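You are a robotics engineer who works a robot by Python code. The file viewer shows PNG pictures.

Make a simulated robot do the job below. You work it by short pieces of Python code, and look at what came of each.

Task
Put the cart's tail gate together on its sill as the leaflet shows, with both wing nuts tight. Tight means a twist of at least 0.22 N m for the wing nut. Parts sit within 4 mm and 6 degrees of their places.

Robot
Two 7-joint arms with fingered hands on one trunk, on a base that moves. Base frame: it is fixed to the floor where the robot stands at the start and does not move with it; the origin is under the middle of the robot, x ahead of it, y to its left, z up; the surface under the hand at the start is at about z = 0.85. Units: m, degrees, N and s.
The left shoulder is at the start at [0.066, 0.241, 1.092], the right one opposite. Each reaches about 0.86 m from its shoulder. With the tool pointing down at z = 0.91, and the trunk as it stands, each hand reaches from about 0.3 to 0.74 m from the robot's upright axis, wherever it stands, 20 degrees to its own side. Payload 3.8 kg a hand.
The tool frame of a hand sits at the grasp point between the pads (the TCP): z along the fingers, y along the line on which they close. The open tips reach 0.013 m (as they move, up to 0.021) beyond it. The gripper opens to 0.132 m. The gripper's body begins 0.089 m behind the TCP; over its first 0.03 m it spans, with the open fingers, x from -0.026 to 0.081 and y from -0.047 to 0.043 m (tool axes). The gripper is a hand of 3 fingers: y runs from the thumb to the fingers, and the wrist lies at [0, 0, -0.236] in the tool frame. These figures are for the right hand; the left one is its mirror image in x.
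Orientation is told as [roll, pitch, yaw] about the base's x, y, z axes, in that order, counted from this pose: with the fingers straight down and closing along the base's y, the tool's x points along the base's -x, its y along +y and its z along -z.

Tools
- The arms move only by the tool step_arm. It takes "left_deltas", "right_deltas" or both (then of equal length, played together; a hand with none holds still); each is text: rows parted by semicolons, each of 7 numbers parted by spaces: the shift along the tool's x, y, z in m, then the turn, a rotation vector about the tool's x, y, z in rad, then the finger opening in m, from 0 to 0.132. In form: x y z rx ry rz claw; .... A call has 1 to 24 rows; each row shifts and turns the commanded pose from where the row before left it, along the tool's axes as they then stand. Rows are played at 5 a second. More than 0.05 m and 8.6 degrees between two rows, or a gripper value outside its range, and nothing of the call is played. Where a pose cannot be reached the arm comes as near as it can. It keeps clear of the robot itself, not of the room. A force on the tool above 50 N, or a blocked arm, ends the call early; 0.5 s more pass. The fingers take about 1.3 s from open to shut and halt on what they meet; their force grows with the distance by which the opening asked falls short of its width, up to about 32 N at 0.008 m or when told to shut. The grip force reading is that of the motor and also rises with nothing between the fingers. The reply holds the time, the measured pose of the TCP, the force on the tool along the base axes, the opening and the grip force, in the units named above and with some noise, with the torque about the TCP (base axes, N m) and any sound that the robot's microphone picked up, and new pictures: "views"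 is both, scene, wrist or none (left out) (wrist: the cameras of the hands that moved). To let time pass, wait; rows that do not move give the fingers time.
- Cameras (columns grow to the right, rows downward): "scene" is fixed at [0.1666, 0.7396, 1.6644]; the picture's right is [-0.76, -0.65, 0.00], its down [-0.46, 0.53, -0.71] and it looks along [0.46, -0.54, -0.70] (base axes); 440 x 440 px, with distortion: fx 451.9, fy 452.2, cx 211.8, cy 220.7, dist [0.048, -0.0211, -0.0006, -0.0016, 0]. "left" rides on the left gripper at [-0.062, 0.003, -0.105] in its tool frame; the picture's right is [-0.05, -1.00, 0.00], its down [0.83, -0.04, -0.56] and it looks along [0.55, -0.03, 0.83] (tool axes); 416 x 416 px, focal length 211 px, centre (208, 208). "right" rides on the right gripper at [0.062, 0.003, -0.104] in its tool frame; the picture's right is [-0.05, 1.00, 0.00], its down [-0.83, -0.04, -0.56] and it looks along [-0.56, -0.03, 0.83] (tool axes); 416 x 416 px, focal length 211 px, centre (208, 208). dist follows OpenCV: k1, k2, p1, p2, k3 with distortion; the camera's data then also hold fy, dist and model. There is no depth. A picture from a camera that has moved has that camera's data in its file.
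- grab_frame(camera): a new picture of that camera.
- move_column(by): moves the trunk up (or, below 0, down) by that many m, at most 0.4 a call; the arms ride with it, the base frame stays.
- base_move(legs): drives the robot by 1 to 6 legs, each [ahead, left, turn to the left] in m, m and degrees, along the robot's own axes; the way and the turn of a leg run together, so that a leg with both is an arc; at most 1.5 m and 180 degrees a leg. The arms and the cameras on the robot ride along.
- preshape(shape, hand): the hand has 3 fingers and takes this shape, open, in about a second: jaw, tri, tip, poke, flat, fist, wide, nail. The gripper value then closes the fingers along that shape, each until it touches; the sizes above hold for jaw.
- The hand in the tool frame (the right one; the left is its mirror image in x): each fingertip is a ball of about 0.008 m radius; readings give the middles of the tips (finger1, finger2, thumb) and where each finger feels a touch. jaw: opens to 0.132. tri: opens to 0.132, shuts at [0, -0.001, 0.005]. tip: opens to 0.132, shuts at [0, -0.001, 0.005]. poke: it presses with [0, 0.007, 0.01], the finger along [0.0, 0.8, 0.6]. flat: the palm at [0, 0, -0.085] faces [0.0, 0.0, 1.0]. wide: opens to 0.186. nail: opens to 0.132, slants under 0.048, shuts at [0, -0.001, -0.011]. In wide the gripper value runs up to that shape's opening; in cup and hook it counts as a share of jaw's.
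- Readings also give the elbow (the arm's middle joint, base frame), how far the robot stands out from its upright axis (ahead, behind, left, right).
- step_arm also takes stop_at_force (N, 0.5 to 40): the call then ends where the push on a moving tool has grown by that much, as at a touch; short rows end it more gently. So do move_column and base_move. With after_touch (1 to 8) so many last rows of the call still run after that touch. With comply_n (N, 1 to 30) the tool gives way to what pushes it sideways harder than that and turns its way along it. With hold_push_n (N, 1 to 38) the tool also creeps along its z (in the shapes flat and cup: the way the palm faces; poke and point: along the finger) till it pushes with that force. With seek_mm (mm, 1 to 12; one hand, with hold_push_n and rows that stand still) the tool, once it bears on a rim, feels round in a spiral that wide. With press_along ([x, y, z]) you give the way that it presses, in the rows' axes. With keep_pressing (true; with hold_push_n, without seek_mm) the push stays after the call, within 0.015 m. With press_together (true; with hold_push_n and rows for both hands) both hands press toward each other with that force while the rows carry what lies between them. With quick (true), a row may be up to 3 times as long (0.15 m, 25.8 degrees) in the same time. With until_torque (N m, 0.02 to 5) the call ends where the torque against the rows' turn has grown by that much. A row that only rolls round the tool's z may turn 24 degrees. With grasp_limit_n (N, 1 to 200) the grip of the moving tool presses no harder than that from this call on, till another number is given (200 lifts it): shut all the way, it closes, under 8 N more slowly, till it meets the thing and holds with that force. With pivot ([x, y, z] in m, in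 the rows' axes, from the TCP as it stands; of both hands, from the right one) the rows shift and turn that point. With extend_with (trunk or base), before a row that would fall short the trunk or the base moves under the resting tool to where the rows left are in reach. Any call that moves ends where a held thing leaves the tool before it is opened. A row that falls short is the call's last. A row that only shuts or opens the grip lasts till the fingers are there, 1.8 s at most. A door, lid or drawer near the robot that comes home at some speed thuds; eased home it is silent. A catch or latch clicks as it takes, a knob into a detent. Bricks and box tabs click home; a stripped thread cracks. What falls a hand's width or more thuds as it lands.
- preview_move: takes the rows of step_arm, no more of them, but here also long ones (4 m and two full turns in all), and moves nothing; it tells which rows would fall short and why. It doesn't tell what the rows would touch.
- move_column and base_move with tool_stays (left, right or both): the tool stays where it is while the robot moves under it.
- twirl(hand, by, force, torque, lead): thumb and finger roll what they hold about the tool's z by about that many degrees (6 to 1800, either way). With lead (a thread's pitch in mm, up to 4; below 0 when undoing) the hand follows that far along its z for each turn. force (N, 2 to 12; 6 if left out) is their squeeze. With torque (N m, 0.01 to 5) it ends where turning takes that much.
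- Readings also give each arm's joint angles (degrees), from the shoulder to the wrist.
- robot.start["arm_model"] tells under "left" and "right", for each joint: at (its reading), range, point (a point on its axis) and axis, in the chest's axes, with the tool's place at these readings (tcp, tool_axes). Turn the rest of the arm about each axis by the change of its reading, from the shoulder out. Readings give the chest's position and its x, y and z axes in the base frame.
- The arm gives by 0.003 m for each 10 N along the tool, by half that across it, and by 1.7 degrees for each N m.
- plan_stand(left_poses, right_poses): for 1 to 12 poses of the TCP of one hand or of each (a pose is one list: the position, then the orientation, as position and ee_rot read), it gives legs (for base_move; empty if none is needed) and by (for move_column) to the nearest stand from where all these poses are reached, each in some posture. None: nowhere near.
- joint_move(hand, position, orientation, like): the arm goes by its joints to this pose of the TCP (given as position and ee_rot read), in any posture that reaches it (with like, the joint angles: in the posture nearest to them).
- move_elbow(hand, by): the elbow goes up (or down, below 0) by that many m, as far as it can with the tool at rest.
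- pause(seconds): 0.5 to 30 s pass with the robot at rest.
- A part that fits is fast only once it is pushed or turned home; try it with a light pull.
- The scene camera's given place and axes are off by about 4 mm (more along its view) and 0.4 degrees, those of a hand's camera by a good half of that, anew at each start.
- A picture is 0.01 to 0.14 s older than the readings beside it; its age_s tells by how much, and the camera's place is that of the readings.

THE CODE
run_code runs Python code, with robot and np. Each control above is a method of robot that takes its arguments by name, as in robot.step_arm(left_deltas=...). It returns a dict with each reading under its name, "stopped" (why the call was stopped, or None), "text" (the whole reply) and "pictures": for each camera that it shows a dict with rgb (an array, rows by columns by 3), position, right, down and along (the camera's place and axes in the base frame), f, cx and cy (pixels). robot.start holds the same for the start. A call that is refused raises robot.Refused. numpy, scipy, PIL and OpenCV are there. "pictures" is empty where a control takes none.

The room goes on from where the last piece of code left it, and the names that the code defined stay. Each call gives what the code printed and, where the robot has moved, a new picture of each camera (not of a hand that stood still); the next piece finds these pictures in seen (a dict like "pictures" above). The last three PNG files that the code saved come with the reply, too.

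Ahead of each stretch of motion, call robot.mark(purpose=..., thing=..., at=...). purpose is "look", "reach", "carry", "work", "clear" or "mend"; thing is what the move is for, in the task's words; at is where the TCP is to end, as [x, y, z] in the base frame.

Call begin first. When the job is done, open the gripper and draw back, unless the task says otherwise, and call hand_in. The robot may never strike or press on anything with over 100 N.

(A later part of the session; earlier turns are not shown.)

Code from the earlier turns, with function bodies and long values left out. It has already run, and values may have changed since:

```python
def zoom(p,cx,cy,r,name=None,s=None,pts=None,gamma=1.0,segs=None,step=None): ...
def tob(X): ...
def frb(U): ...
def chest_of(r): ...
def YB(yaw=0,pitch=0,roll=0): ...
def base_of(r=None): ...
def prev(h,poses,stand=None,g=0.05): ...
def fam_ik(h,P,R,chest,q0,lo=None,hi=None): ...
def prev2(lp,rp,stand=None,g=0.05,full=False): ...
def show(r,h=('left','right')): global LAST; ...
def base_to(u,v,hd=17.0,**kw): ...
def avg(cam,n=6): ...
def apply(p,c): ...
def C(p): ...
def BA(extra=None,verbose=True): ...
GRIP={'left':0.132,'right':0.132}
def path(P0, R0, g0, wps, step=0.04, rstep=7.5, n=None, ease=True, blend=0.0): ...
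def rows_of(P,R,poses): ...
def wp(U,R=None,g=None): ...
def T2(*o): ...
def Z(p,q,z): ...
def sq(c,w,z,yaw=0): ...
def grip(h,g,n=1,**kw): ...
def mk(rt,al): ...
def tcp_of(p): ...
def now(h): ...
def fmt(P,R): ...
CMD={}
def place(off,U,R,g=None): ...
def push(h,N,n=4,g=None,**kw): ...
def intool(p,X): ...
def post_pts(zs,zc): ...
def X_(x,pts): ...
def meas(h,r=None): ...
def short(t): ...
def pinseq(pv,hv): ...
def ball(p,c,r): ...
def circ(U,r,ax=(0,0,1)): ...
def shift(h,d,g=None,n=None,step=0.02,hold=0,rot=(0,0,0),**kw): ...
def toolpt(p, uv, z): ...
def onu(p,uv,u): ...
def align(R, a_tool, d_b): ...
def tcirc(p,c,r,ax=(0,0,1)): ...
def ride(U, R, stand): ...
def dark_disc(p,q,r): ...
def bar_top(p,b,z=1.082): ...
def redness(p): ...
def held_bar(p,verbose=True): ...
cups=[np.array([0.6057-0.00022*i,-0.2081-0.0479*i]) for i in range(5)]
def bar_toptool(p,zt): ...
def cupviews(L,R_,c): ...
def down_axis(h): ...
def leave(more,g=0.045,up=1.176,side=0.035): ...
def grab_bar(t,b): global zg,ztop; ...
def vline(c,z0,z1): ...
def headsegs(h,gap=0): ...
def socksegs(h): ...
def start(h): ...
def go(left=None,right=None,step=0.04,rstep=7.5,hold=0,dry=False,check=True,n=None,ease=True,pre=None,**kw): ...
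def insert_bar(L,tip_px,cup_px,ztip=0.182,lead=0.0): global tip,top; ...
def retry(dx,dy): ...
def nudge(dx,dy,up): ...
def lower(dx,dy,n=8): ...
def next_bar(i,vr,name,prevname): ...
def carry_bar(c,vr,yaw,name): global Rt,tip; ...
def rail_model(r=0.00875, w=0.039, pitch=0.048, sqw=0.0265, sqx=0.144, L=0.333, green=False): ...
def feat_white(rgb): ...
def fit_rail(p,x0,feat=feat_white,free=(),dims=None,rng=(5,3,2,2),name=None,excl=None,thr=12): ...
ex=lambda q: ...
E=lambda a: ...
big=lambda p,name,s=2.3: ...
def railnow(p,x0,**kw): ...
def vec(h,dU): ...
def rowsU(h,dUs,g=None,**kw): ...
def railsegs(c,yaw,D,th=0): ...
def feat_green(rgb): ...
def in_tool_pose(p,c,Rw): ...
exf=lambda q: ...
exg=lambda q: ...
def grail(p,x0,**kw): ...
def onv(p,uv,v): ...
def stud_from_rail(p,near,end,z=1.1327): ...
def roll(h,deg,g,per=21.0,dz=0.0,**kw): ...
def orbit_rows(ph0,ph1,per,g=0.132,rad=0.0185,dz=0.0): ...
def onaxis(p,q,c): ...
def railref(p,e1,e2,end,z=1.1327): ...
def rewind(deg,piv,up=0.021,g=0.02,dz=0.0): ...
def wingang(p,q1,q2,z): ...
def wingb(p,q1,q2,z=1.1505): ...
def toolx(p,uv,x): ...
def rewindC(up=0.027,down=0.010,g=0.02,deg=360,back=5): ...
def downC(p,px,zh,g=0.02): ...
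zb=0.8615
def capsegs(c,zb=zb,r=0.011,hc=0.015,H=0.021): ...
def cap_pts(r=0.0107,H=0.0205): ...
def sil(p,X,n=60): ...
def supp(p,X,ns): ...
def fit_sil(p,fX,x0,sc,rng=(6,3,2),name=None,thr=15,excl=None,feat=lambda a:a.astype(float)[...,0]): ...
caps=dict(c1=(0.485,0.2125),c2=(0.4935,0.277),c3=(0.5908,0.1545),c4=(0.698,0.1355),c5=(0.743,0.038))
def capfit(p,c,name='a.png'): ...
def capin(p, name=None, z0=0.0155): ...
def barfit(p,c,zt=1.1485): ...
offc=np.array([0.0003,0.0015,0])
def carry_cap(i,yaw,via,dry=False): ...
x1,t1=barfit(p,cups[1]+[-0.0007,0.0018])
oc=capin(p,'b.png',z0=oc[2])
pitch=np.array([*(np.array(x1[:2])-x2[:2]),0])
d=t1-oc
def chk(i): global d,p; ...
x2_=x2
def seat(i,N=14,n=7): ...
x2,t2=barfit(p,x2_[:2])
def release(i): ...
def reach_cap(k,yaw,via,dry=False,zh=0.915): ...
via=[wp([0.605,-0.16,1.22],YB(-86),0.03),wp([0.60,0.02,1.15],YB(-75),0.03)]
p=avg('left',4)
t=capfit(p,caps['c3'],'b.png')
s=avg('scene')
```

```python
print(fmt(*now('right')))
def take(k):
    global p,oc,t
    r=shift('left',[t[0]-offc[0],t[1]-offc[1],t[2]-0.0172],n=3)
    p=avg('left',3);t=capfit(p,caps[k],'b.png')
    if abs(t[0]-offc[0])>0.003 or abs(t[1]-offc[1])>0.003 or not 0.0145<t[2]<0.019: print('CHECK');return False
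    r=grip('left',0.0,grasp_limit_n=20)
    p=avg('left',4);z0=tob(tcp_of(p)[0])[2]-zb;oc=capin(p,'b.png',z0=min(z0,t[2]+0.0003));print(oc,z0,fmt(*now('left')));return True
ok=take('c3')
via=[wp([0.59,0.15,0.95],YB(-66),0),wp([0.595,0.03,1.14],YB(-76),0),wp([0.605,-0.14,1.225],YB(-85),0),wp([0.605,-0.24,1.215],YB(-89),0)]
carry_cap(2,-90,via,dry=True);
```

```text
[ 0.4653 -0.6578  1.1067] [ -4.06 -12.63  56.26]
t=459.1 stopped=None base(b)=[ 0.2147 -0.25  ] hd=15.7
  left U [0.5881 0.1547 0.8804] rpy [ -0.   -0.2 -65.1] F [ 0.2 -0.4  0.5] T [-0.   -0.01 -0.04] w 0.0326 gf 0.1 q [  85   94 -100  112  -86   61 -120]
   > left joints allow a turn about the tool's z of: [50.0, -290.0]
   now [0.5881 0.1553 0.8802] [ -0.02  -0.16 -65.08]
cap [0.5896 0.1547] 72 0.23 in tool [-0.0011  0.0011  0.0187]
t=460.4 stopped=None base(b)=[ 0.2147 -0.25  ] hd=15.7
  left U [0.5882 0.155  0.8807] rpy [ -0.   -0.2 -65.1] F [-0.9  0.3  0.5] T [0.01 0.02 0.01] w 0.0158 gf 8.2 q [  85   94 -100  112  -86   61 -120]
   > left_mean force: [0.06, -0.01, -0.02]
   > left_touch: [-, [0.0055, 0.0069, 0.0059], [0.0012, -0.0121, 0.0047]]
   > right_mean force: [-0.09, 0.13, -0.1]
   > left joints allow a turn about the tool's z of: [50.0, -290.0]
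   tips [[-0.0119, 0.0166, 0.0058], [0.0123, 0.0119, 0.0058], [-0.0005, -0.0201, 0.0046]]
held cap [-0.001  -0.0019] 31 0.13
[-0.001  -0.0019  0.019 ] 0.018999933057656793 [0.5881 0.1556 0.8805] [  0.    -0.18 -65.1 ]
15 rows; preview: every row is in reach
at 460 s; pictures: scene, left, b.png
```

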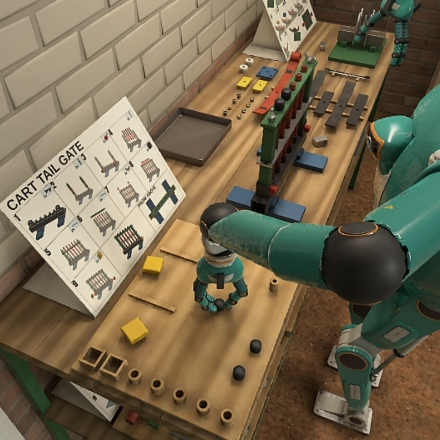

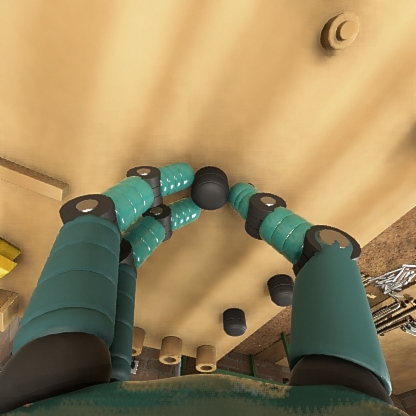

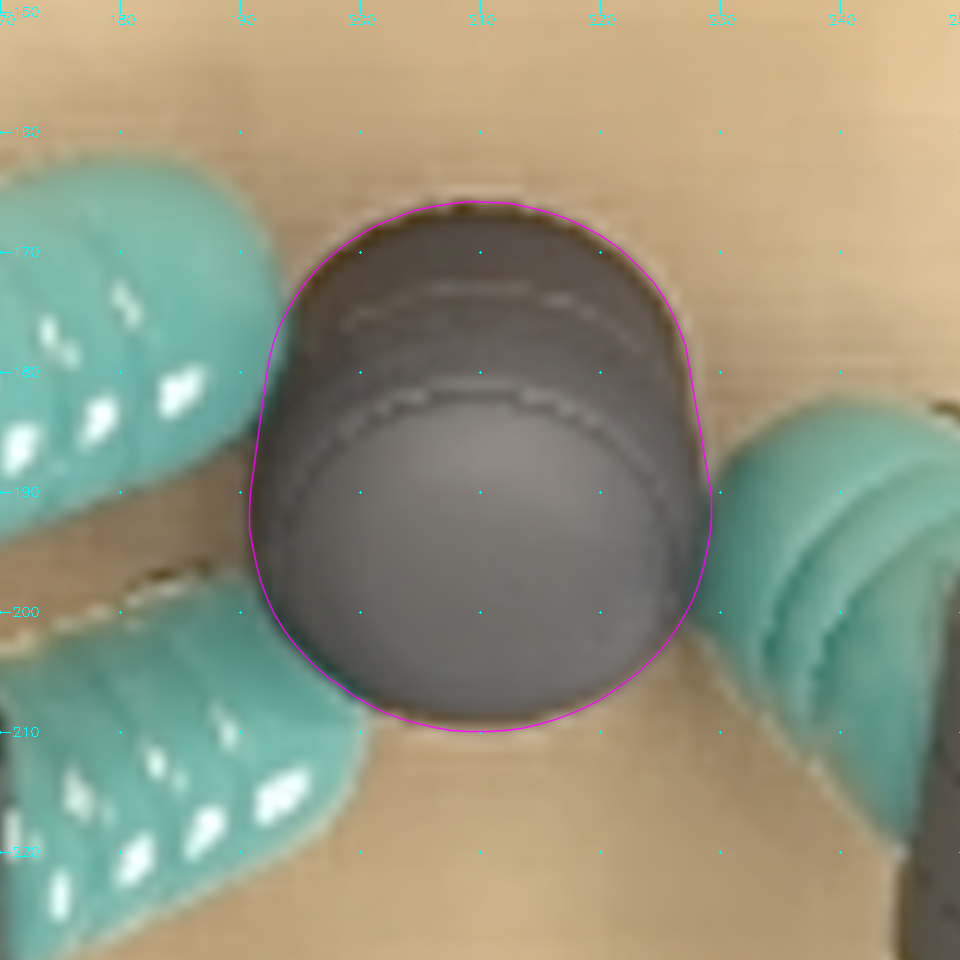

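```python
r=shift('left',[-0.0005,0,0.0015],n=1,hold=2);print(r['left_fingertips'])
p=avg('left',4);z0=tob(tcp_of(p)[0])[2]-zb;oc=capin(p,'b.png',z0=z0);print(oc)
```

```text
t=461.9 stopped=None base(b)=[ 0.2147 -0.25  ] hd=15.7
  left U [0.5884 0.1558 0.8793] rpy [ -0.   -0.2 -65.1] F [-0.4 -0.6  3.3] T [ 0.05 -0.01 -0.01] w 0.0146 gf 15.0 q [  84   94 -100  112  -87   60 -120]
   > left_mean force: [-0.27, 0.09, 1.19]
   > left_touch: [[-0.0092, 0.0103, 0.0044], [0.0065, 0.008, 0.0051], [-0.0002, -0.0102, 0.0044]]
   > right_mean force: [0.12, 0.26, -0.01]
   > left joints allow a turn about the tool's z of: [50.0, -290.0]
   now [0.5895 0.1549 0.8792] [  0.07  -0.17 -65.13]
[[-0.0122, 0.0143, 0.005], [0.0115, 0.0104, 0.0052], [-0.0005, -0.016, 0.0043]]
held cap [-0.0012 -0.0004] 31 0.06
[-0.0012 -0.0004  0.0177]
at 462 s; pictures: scene, b.png
```

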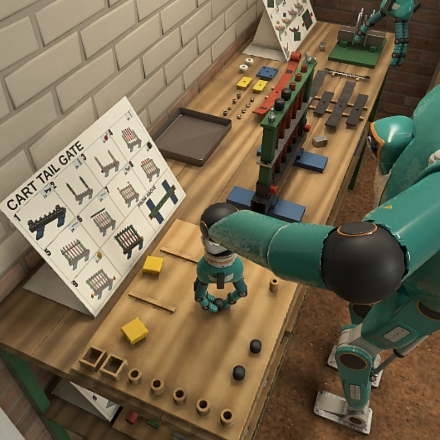

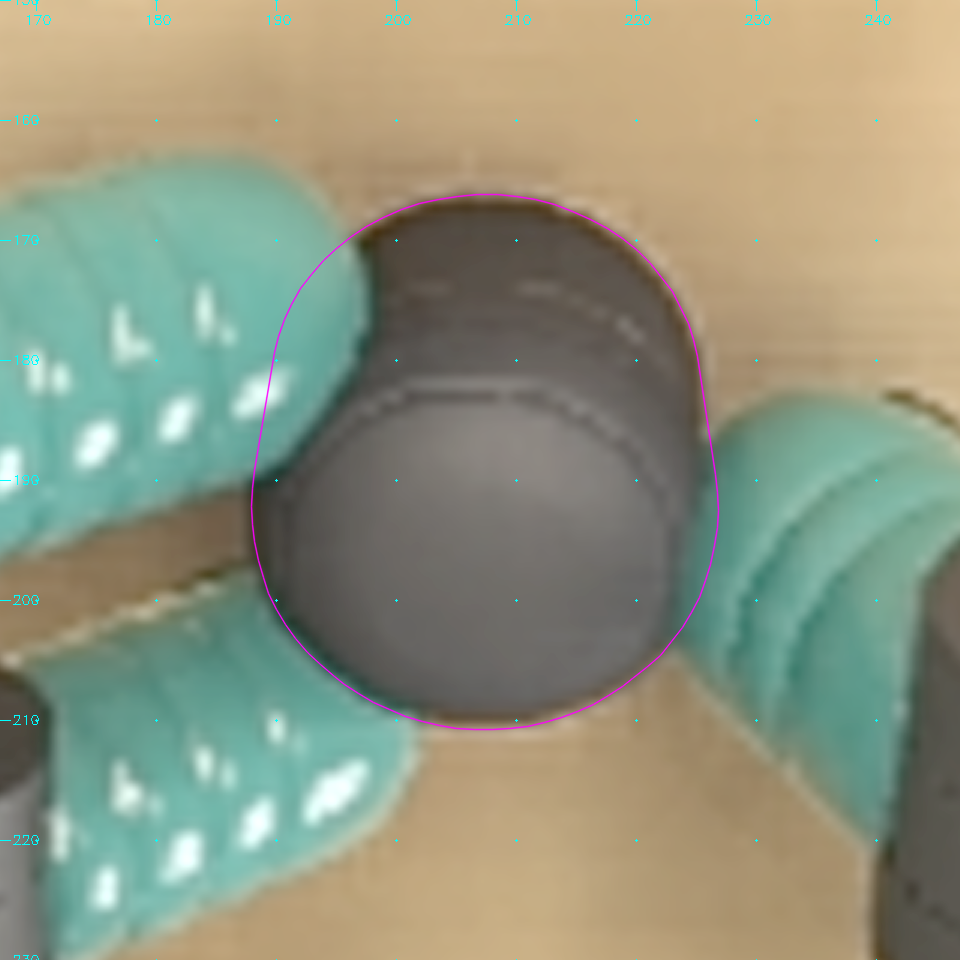

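```python
r=carry_cap(2,-90,via)
def look_bar(i):
    global p,x1,t1,x2,t2,oc,pitch,x2_,d
    p=avg('left',4);x1,t1=barfit(p,cups[i]+[-0.0007,0.0012])
    oc=capin(p,'b.png',z0=oc[2]);d=t1-oc;print(d.round(4));sg=[circ([x1[0],x1[1],1.1485],x1[2])]
    if i<4:
        x2,t2=barfit(p,cups[i+1]+[-0.0007,0.0012]);pitch=np.array([*(np.array(x1[:2])-x2[:2]),0]);x2_=x2;sg+=[circ([x2[0],x2[1],1.1485],x2[2])]
    zoom(C(p),205,150,80,'a.png',segs=sg,gamma=0.8)
look_bar(2)
```

```text
t=466.1 stopped=None base(b)=[ 0.2147 -0.25  ] hd=15.7
  left U [ 0.6061 -0.2942  1.1902] rpy [ -0.2   0.2 -90. ] F [0.5 0.  1.1] T [-0.01 -0.03  0.01] w 0.0131 gf 13.5 q [ 125   34  -79   81  -59   96 -104]
   > left_touch: [[-0.0089, 0.0107, 0.0051], [0.007, 0.0083, 0.0049], [-0.0013, -0.0108, 0.0041]]
   > left joints allow a turn about the tool's z of: [70.0, -320.0]
   now left [ 0.6065 -0.2952  1.1906] [ -0.15   0.13 -90.01] err mm [ 1.6 -3.3 -1.2]
bar [ 0.6043 -0.3028  0.0052] 60 0.02 in tool [-0.0077 -0.0021  0.042 ]
held cap [-0.0018  0.    ] 20 0.12
[-0.0059 -0.0022  0.0243]
bar [ 0.604  -0.3504  0.0053] 72 0.03 in tool [-0.0553 -0.0025  0.0419]
at 466 s; pictures: scene, left, b.png, a.png
```

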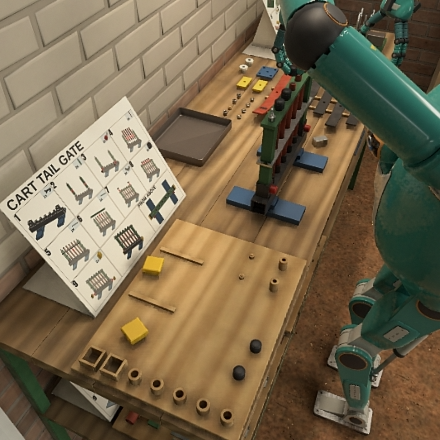

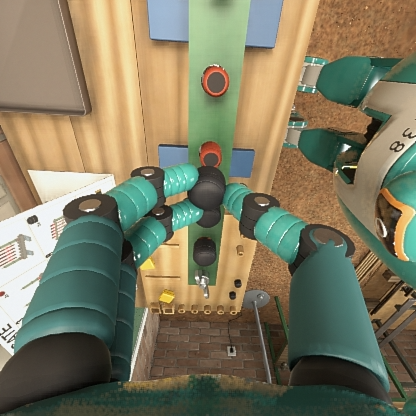

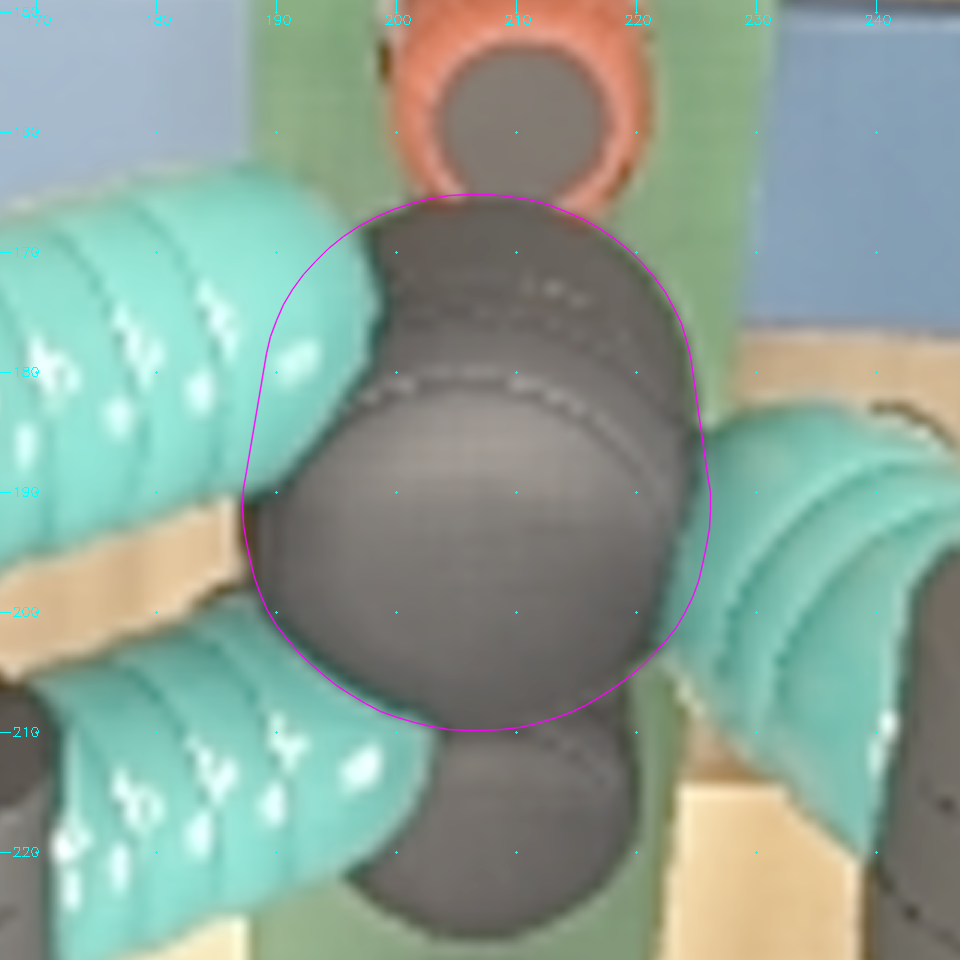

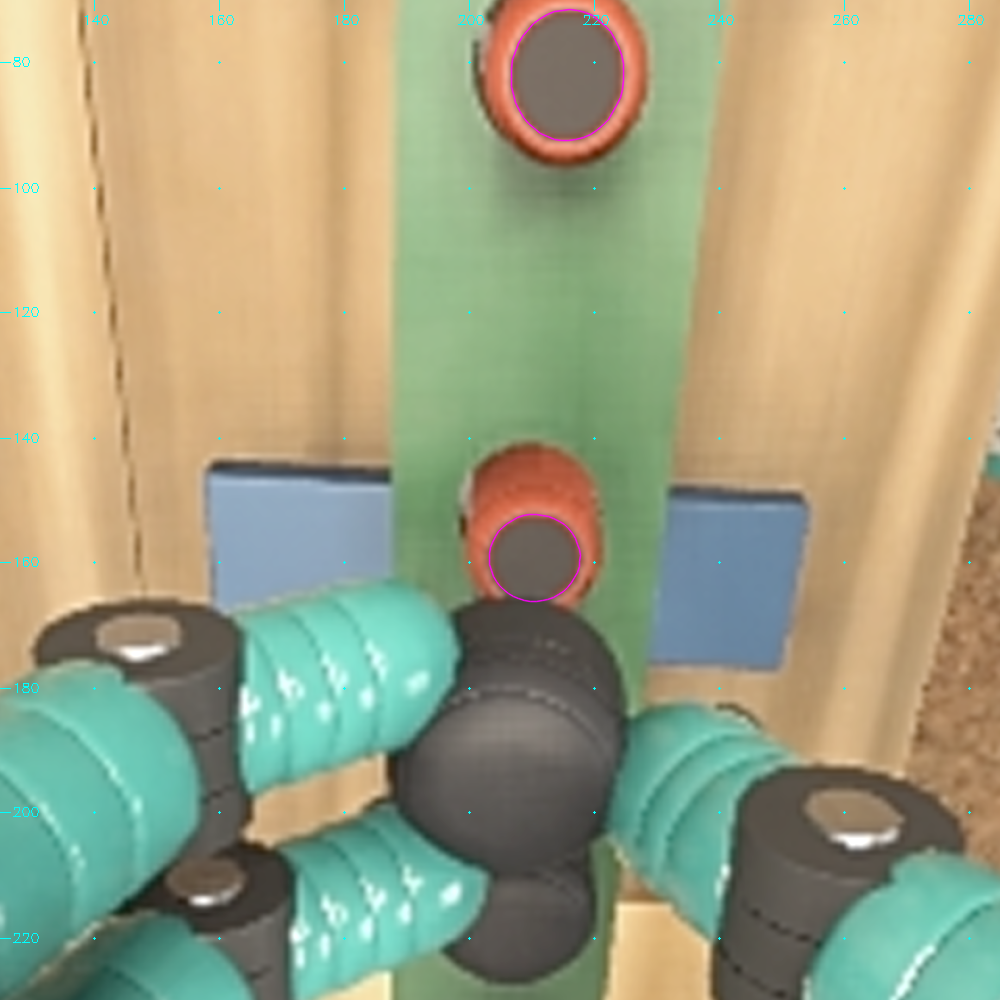

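```python
r=shift('left',[d[0],d[1],d[2]-0.006],n=2)
p=avg('left',4);oc=capin(p,'b.png',z0=oc[2]);chk(2)
```

```text
t=466.9 stopped=None base(b)=[ 0.2147 -0.25  ] hd=15.7
  left U [ 0.6042 -0.3009  1.1715] rpy [ -0.2   0.3 -90.1] F [-0.3  0.1 -0.6] T [-0.02 -0.04 -0.01] w 0.0131 gf 14.0 q [ 125   34  -80   83  -59   93 -103]
   > left_touch: [[-0.0087, 0.0104, 0.0055], [0.0066, 0.0081, 0.0046], [-0.0005, -0.0099, 0.0036]]
   > left joints allow a turn about the tool's z of: [70.0, -320.0]
   now [ 0.605  -0.3003  1.1713] [ -0.1    0.15 -90.11]
held cap [-0.0017 -0.0001] 19 0.12
bar [ 0.6043 -0.3497  0.0053] 72 0.05 in tool [-0.0495 -0.0005  0.0226]
bar-cap [-0.0003 -0.0002  0.0051]
at 467 s; pictures: scene, left, b.png, a.png
```

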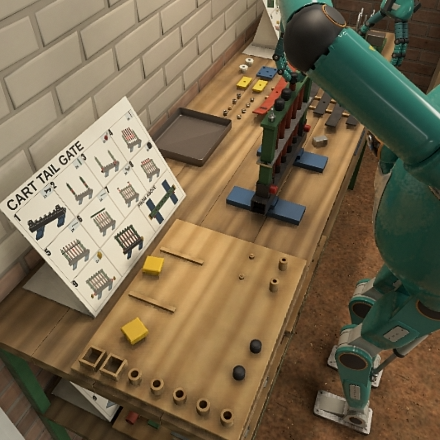

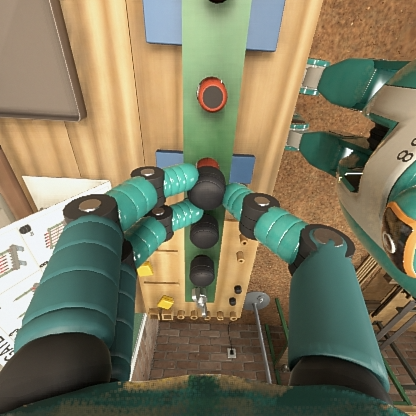

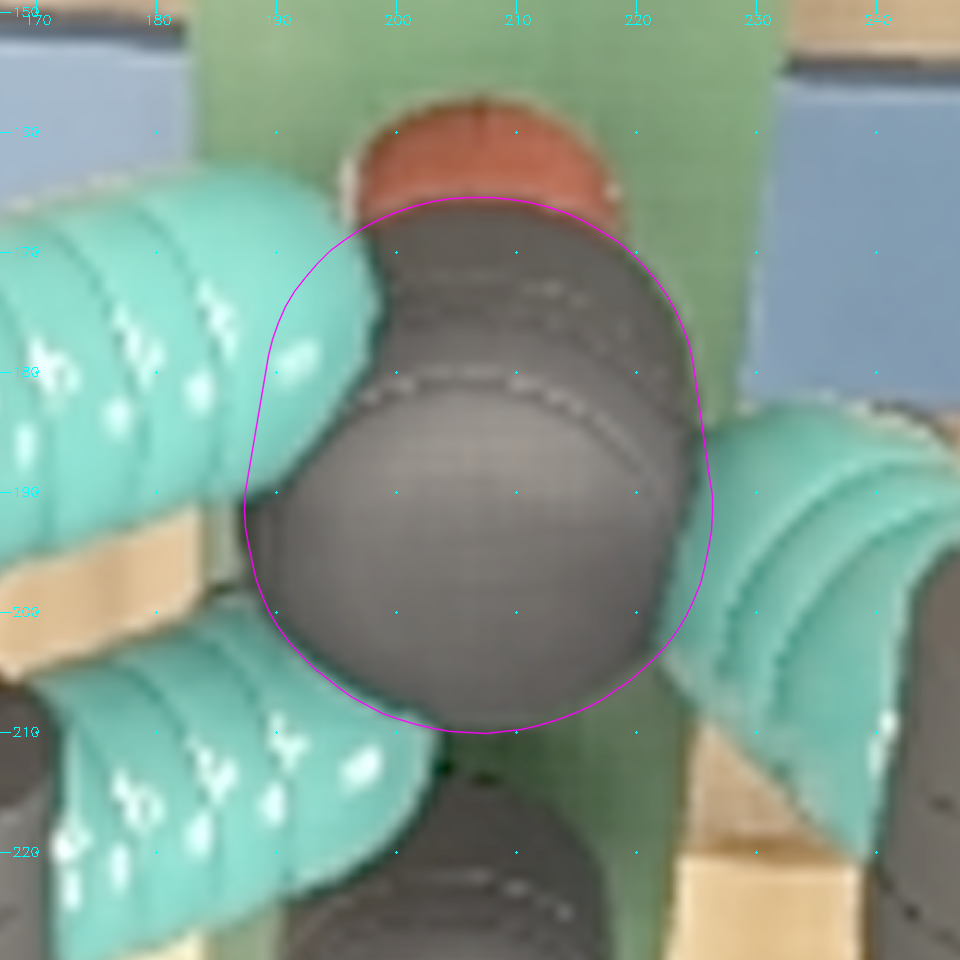

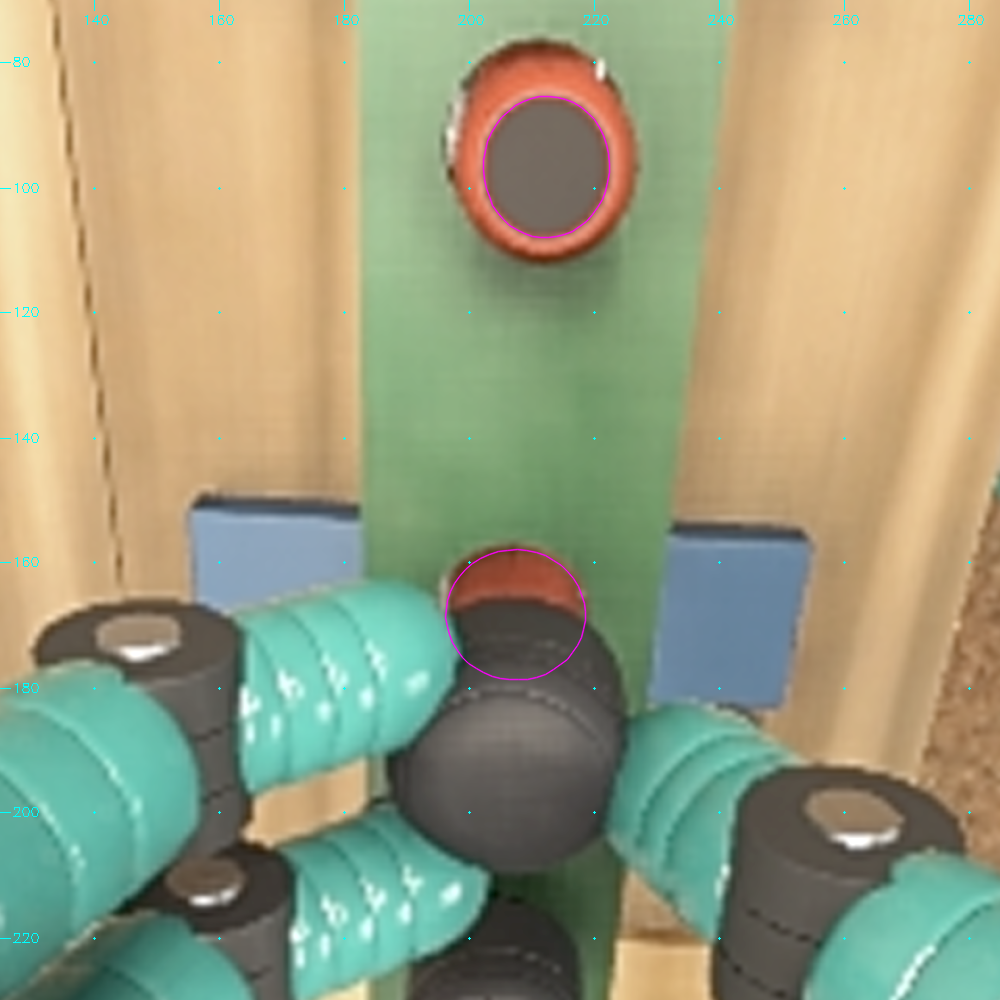

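```python
def seat(i,N=14,n=7,**kw):
    b=cups[i];robot.mark(purpose='work',thing='push black cap onto bar %d'%(i+1),at=[float(a) for a in frb([b[0],b[1],1.151])])
    rows=['%.5f %.5f 0 0 0 0 0'%(d[0],d[1])]+['0 0 0 0 0 0 0']*(n-1)
    r=robot.step_arm(left_deltas='; '.join(rows),hold_push_n=N,**kw);CMD.pop('left',None);show(r,'left');print('   now',fmt(*now('left')));return r
r=seat(2,N=13)
p=avg('left',4);x2,t2=barfit(p,x2_[:2]);zoom(p,205,150,80,'a.png',gamma=0.8);
```

```text
t=468.6 stopped=None base(b)=[ 0.2147 -0.25  ] hd=15.7
  left U [ 0.6036 -0.3001  1.1536] rpy [  0.1  -0.1 -90. ] F [ 0.1  0.4 12.7] T [-0.03  0.02  0.01] w 0.0145 gf 20.0 q [ 123   34  -81   85  -61   91 -102]
   > left_mean force: [0.02, 0.06, 6.61]
   > left_touch: [[-0.01, 0.0114, 0.0039], [0.0069, 0.0076, 0.0042], [-0.0009, -0.0097, 0.0032]]
   > right_mean force: [-0.04, 0.2, 0.02]
   > left joints allow a turn about the tool's z of: [70.0, -320.0]
   > heard: snap
   now [ 0.6052 -0.3002  1.1534] [  0.21  -0.05 -89.99]
bar [ 0.6046 -0.3494  0.0054] 72 0.03 in tool [-0.0492 -0.0007  0.005 ]
at 469 s; pictures: scene, left, a.png
```

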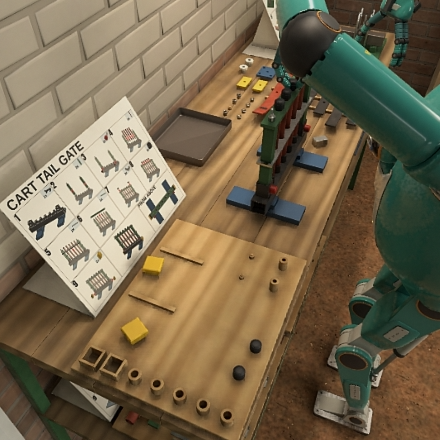

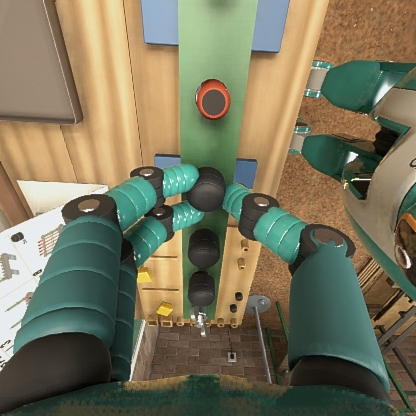

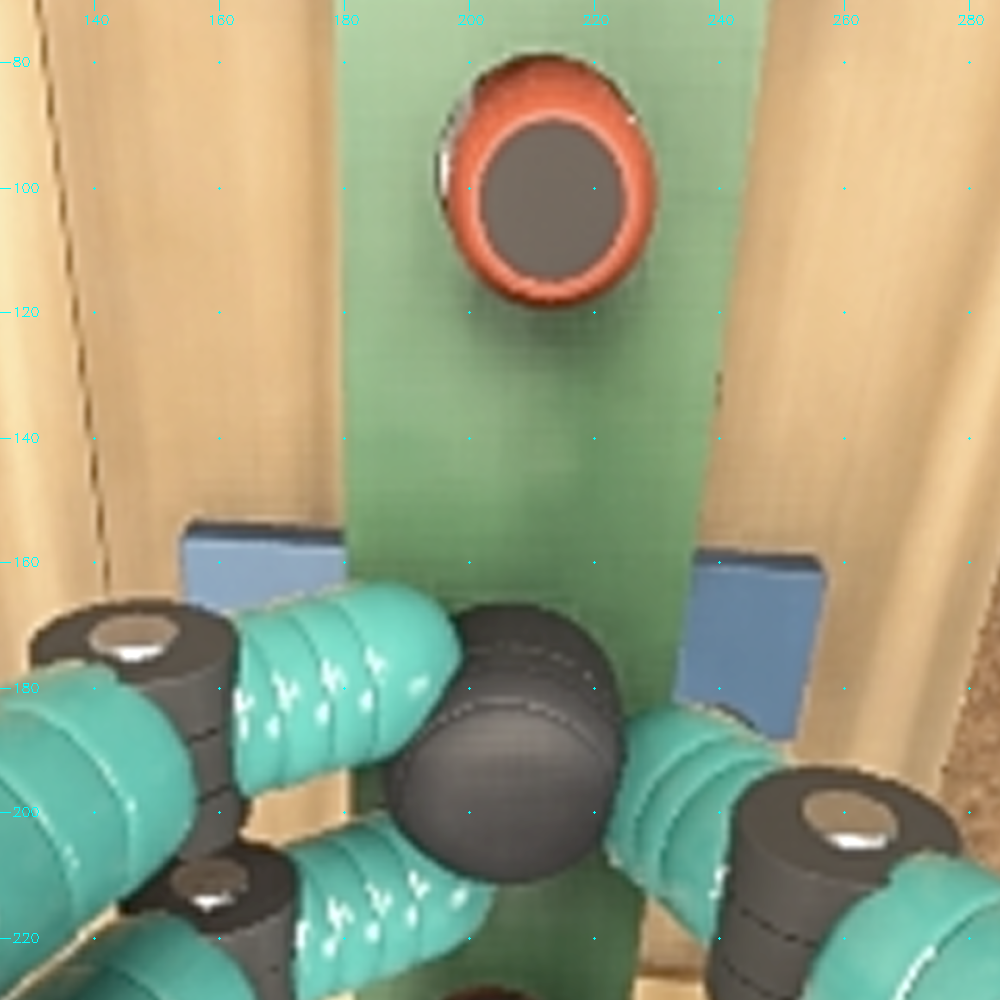

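```python
r=release(2)
via=[wp([0.60,-0.20,1.22],YB(-86),0.03),wp([0.56,0.02,1.18],YB(-73),0.03)]
pl=reach_cap('c1',-60,via,dry=True)
print(r['left_joint angles'])
```

```text
t=470.6 stopped=None base(b)=[ 0.2147 -0.25  ] hd=15.7
  left U [ 0.6033 -0.3     1.1839] rpy [  0.1   0.3 -89.9] F [ 0.1 -0.4 -0.6] T [ 0.02 -0.02 -0.03] w 0.0296 gf 0.1 q [ 125   34  -79   82  -59   95 -103]
   > left joints allow a turn about the tool's z of: [70.0, -310.0]
   now [ 0.604  -0.3002  1.185 ] [  0.07   0.24 -90.02]
16 rows; preview: every row is in reach
[125.2, 33.6, -79.3, 81.6, -58.9, 95.0, -102.8]
at 471 s; pictures: scene, right, left
```

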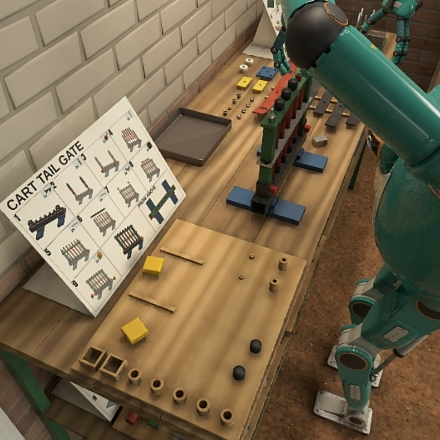

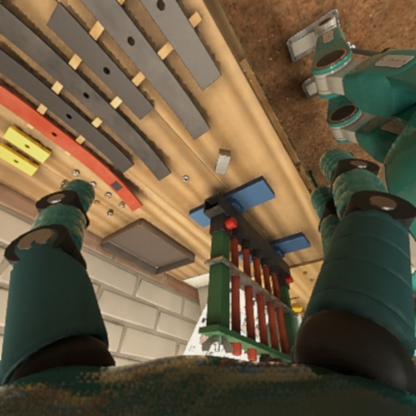

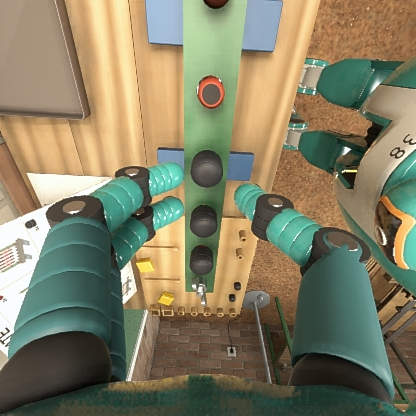

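```python
print(fmt(*now('right')),r['right_joint angles'],r['chest position'],r['chest axes'],r['trunk travel left (down, up)'],r['right_ft_force'])
r=reach_cap('c1',-60,via)
print(fmt(*now('right')),r['right_joint angles'],r['chest position'],r['chest axes'],r['trunk travel left (down, up)'])
p=avg('left',4);t=capfit(p,caps['c1'],'b.png');s=avg('scene');zoom(s,280,90,40,'c.png',gamma=0.7);
```

```text
[ 0.4635 -0.656   1.1126] [ -4.55 -13.52  56.39] [-11.8, 86.6, 52.5, 126.3, 111.0, -105.0, -110.3] [0.2562, -0.1827, 1.1852] [[0.9568, 0.2698, -0.1085], [-0.2714, 0.9625, 0.0], [0.1044, 0.0294, 0.9941]] [-0.484, -0.002] [0.0, 0.4, -0.1]
t=474.9 stopped=None base(b)=[ 0.2147 -0.25  ] hd=15.7
  left U [0.4818 0.2126 0.9165] rpy [  0.2  -0.1 -60.3] F [-0.6  0.3 -0.5] T [-0.03  0.01  0.01] w 0.0295 gf 0.1 q [  88  117 -107  126  -87   62 -125]
   > left joints allow a turn about the tool's z of: [40.0, -290.0]
   now left [0.4819 0.2123 0.9162] [  0.14  -0.23 -60.14] err mm [-1.9  0.8  1.2]
[ 0.4634 -0.6564  1.1125] [ -4.54 -13.52  56.38] [-11.8, 86.6, 52.4, 126.3, 111.0, -105.0, -110.4] [0.256, -0.1828, 1.1853] [[0.9569, 0.2698, -0.1076], [-0.2714, 0.9625, 0.0], [0.1035, 0.0292, 0.9942]] [-0.484, -0.002]
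cap [0.4839 0.2128] 72 0.24 in tool [-0.0003  0.0018  0.0548]
at 475 s; pictures: scene, left, b.png, c.png
```

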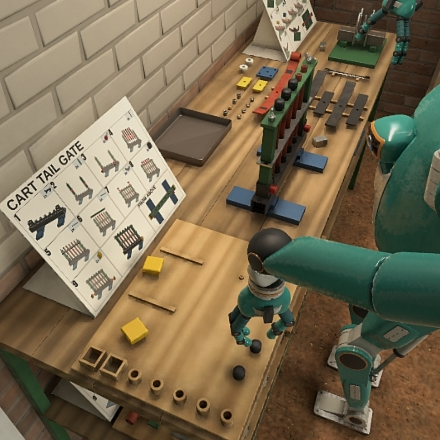

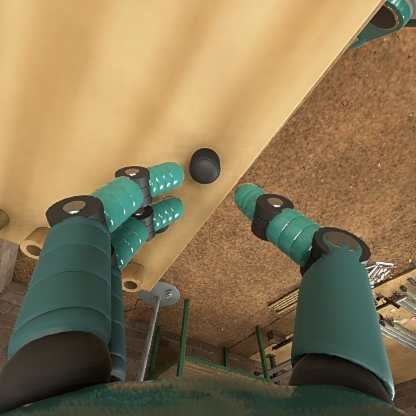

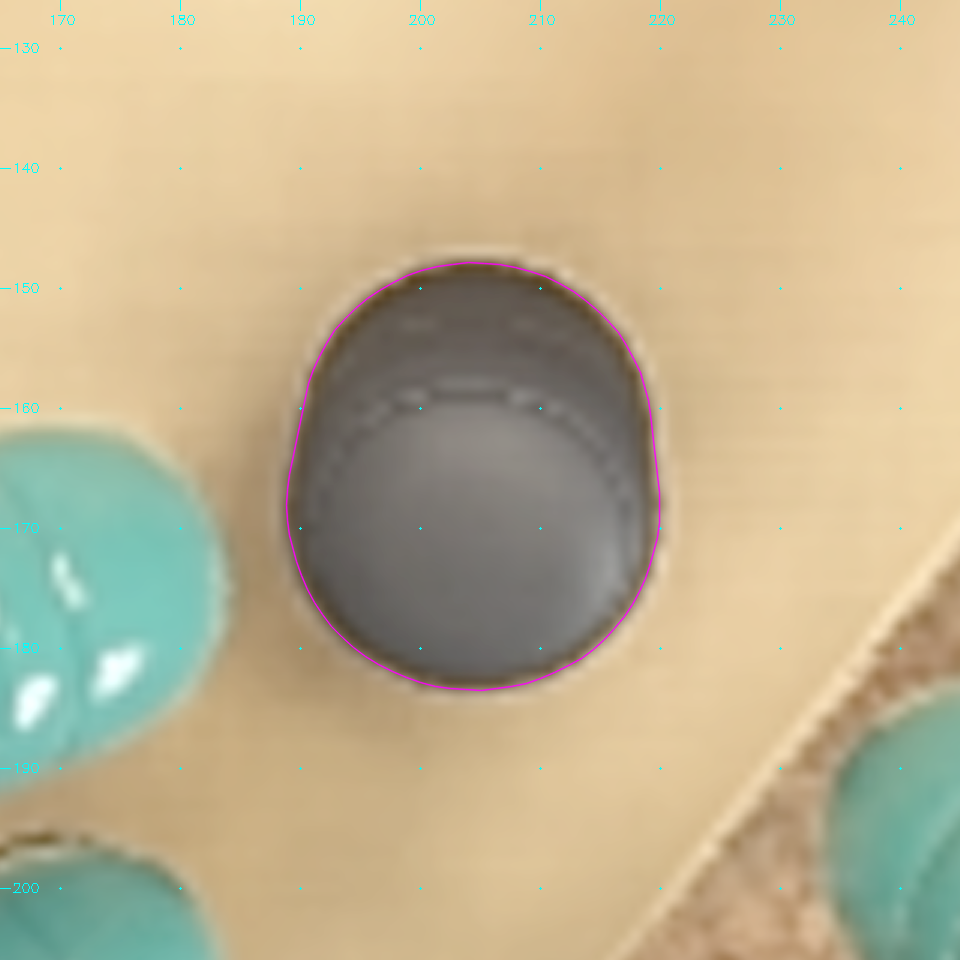

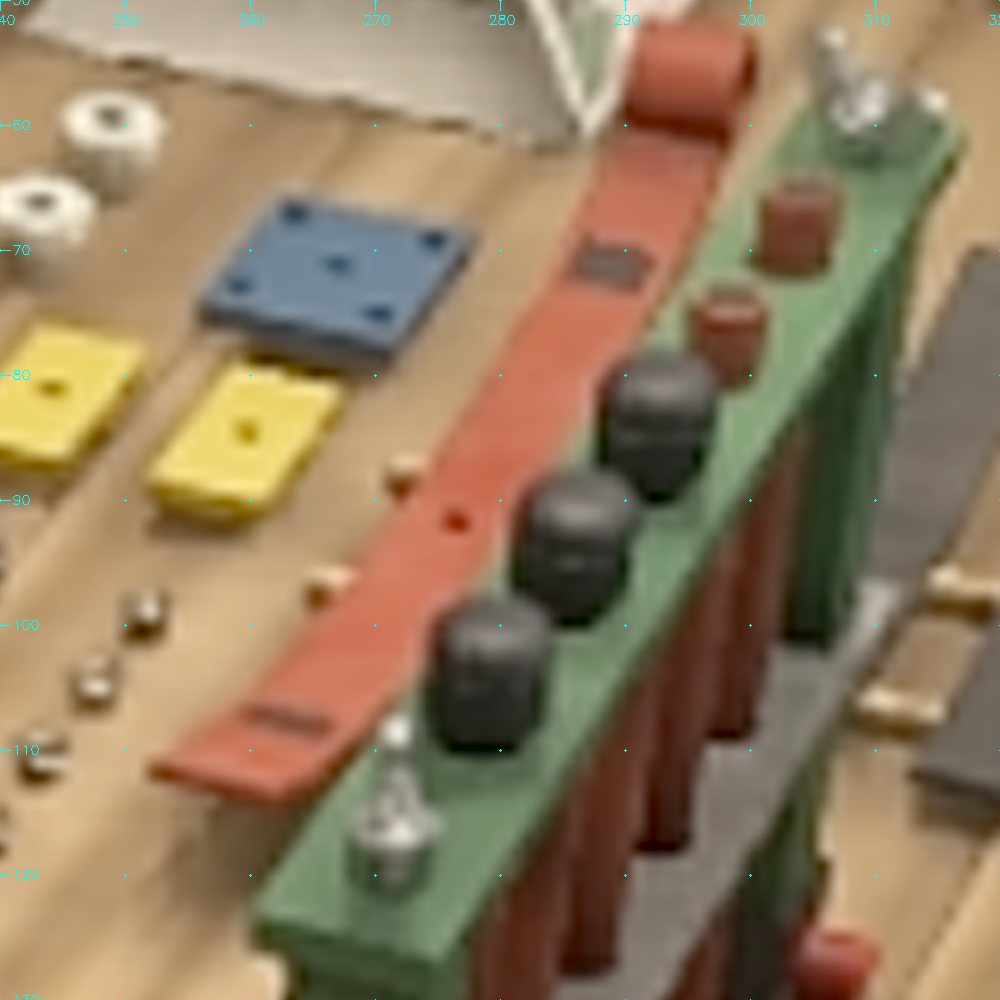

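```python
def take(k):
    global p,oc,t
    r=shift('left',[t[0]-0.001,t[1]-0.001,t[2]-0.016],n=3)
    p=avg('left',3);t=capfit(p,caps[k],'b.png')
    if abs(t[0]-offc[0])>0.002 or abs(t[1]-offc[1])>0.003 or not 0.014<t[2]<0.0178: print('CHECK');return False
    r=grip('left',0.0,grasp_limit_n=20)
    p=avg('left',4);z0=tob(tcp_of(p)[0])[2]-zb;oc=capin(p,'b.png',z0=min(z0,t[2]+0.0003));print(oc,z0,fmt(*now('left')));return True
ok=take('c1')
via=[wp([0.487,0.205,0.96],YB(-61),0),wp([0.54,0.06,1.15],YB(-72),0),wp([0.595,-0.14,1.225],YB(-84),0),wp([0.605,-0.28,1.218],YB(-89),0)]
if ok: carry_cap(3,-90,via,dry=True);
```

```text
t=476.5 stopped=None base(b)=[ 0.2147 -0.25  ] hd=15.7
  left U [0.482  0.2106 0.8763] rpy [  0.3  -0.2 -60.2] F [ 0.  -0.2 -0.6] T [ 0.   -0.02 -0.04] w 0.0295 gf 0.0 q [  84  112 -110  125  -91   55 -122]
   > left joints allow a turn about the tool's z of: [50.0, -290.0]
   now [0.4831 0.2089 0.8768] [  0.22  -0.3  -60.19]
cap [0.4851 0.2114] 70 0.24 in tool [0.0013 0.0029 0.0153]
t=477.9 stopped=None base(b)=[ 0.2147 -0.25  ] hd=15.7
  left U [0.4819 0.2105 0.8763] rpy [  0.2  -0.2 -60.1] F [0.5 1.  0.3] T [-0.   -0.01 -0.01] w 0.015 gf 20.1 q [  84  112 -110  125  -91   55 -122]
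   > left_mean force: [0.09, 0.15, 0.31]
   > left_touch: [[-0.0078, 0.0088, 0.0042], [0.0075, 0.0089, 0.0055], [-0.0002, -0.0104, 0.002]]
   > right_mean force: [0.0, 0.15, -0.09]
   > left joints allow a turn about the tool's z of: [50.0, -290.0]
   tips [[-0.0114, 0.0129, 0.0047], [0.0111, 0.0131, 0.005], [0.0004, -0.0162, 0.0029]]
held cap [ 0.0007 -0.0003] 33 0.07
[ 0.0007 -0.0003  0.0152] 0.015178101587510207 [0.4829 0.209  0.8767] [  0.18  -0.29 -60.18]
18 rows; preview: every row is in reach
at 478 s; pictures: scene, left, b.png
```

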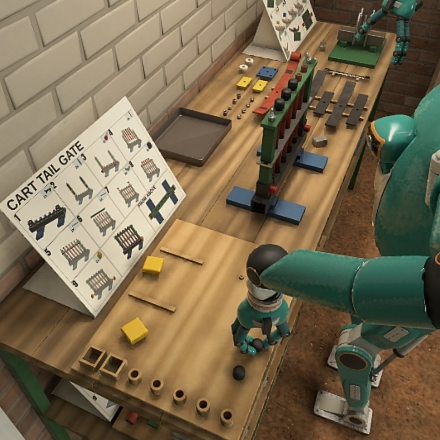

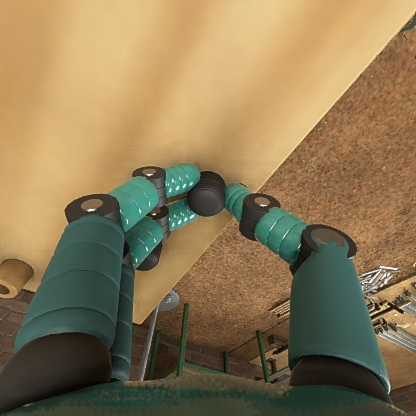

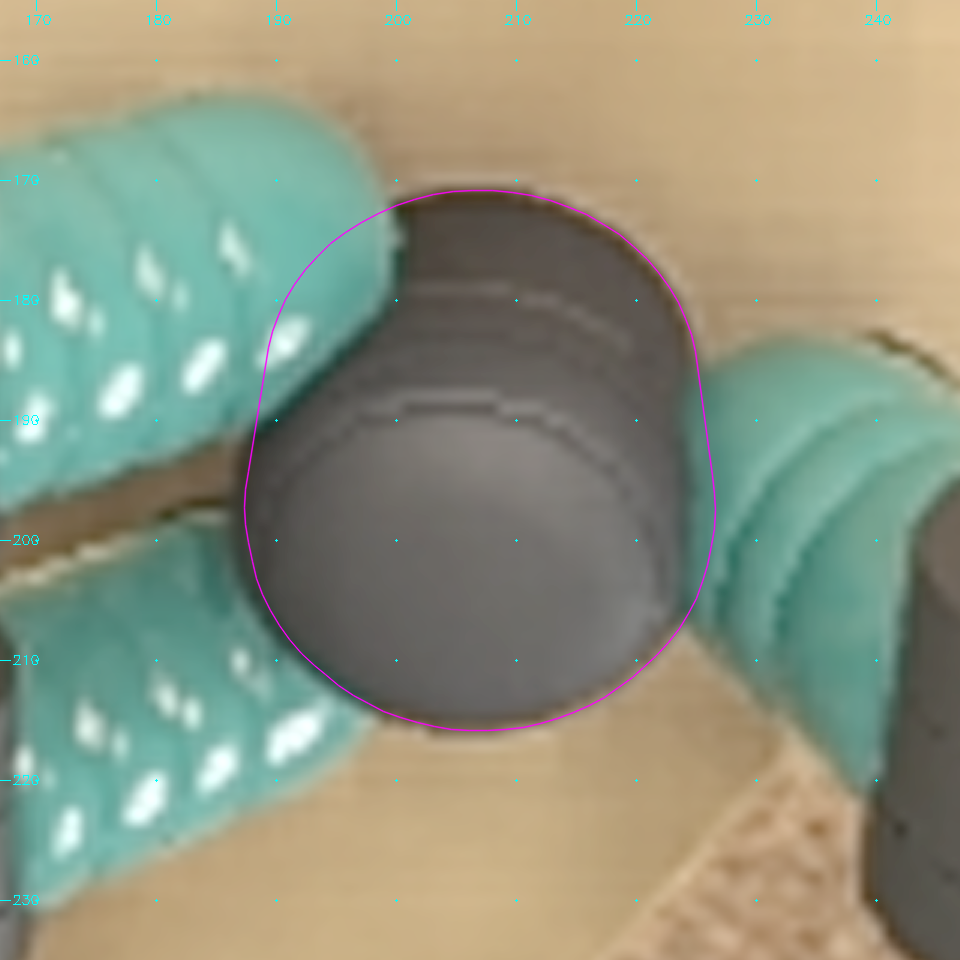

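```python
r=carry_cap(3,-90,via);look_bar(3)
```

```text
t=482.8 stopped=None base(b)=[ 0.2147 -0.25  ] hd=15.7
  left U [ 0.6118 -0.3399  1.1881] rpy [ -0.5  -0.1 -89.9] F [-0.1 -0.1 -1. ] T [-0.03  0.02 -0.02] w 0.015 gf 19.7 q [ 127   26  -80   71  -58   96 -105]
   > left_touch: [[-0.0079, 0.0096, 0.0042], [0.0078, 0.0094, 0.0043], [-0.0004, -0.0091, 0.0019]]
   > left joints allow a turn about the tool's z of: [70.0, -310.0]
   now left [ 0.613  -0.3418  1.1874] [ -0.39  -0.16 -89.83] err mm [ 8.4 -0.1 -1.7]
bar [ 0.6056 -0.3516  0.0052] 72 0.01 in tool [-0.0096 -0.0072  0.039 ]
held cap [ 0.0007 -0.0001] 19 0.04
[-0.0103 -0.0071  0.0238]
bar [ 0.6053 -0.3991  0.0053] 72 0.01 in tool [-0.0571 -0.0076  0.0392]
at 483 s; pictures: scene, left, b.png, a.png
```

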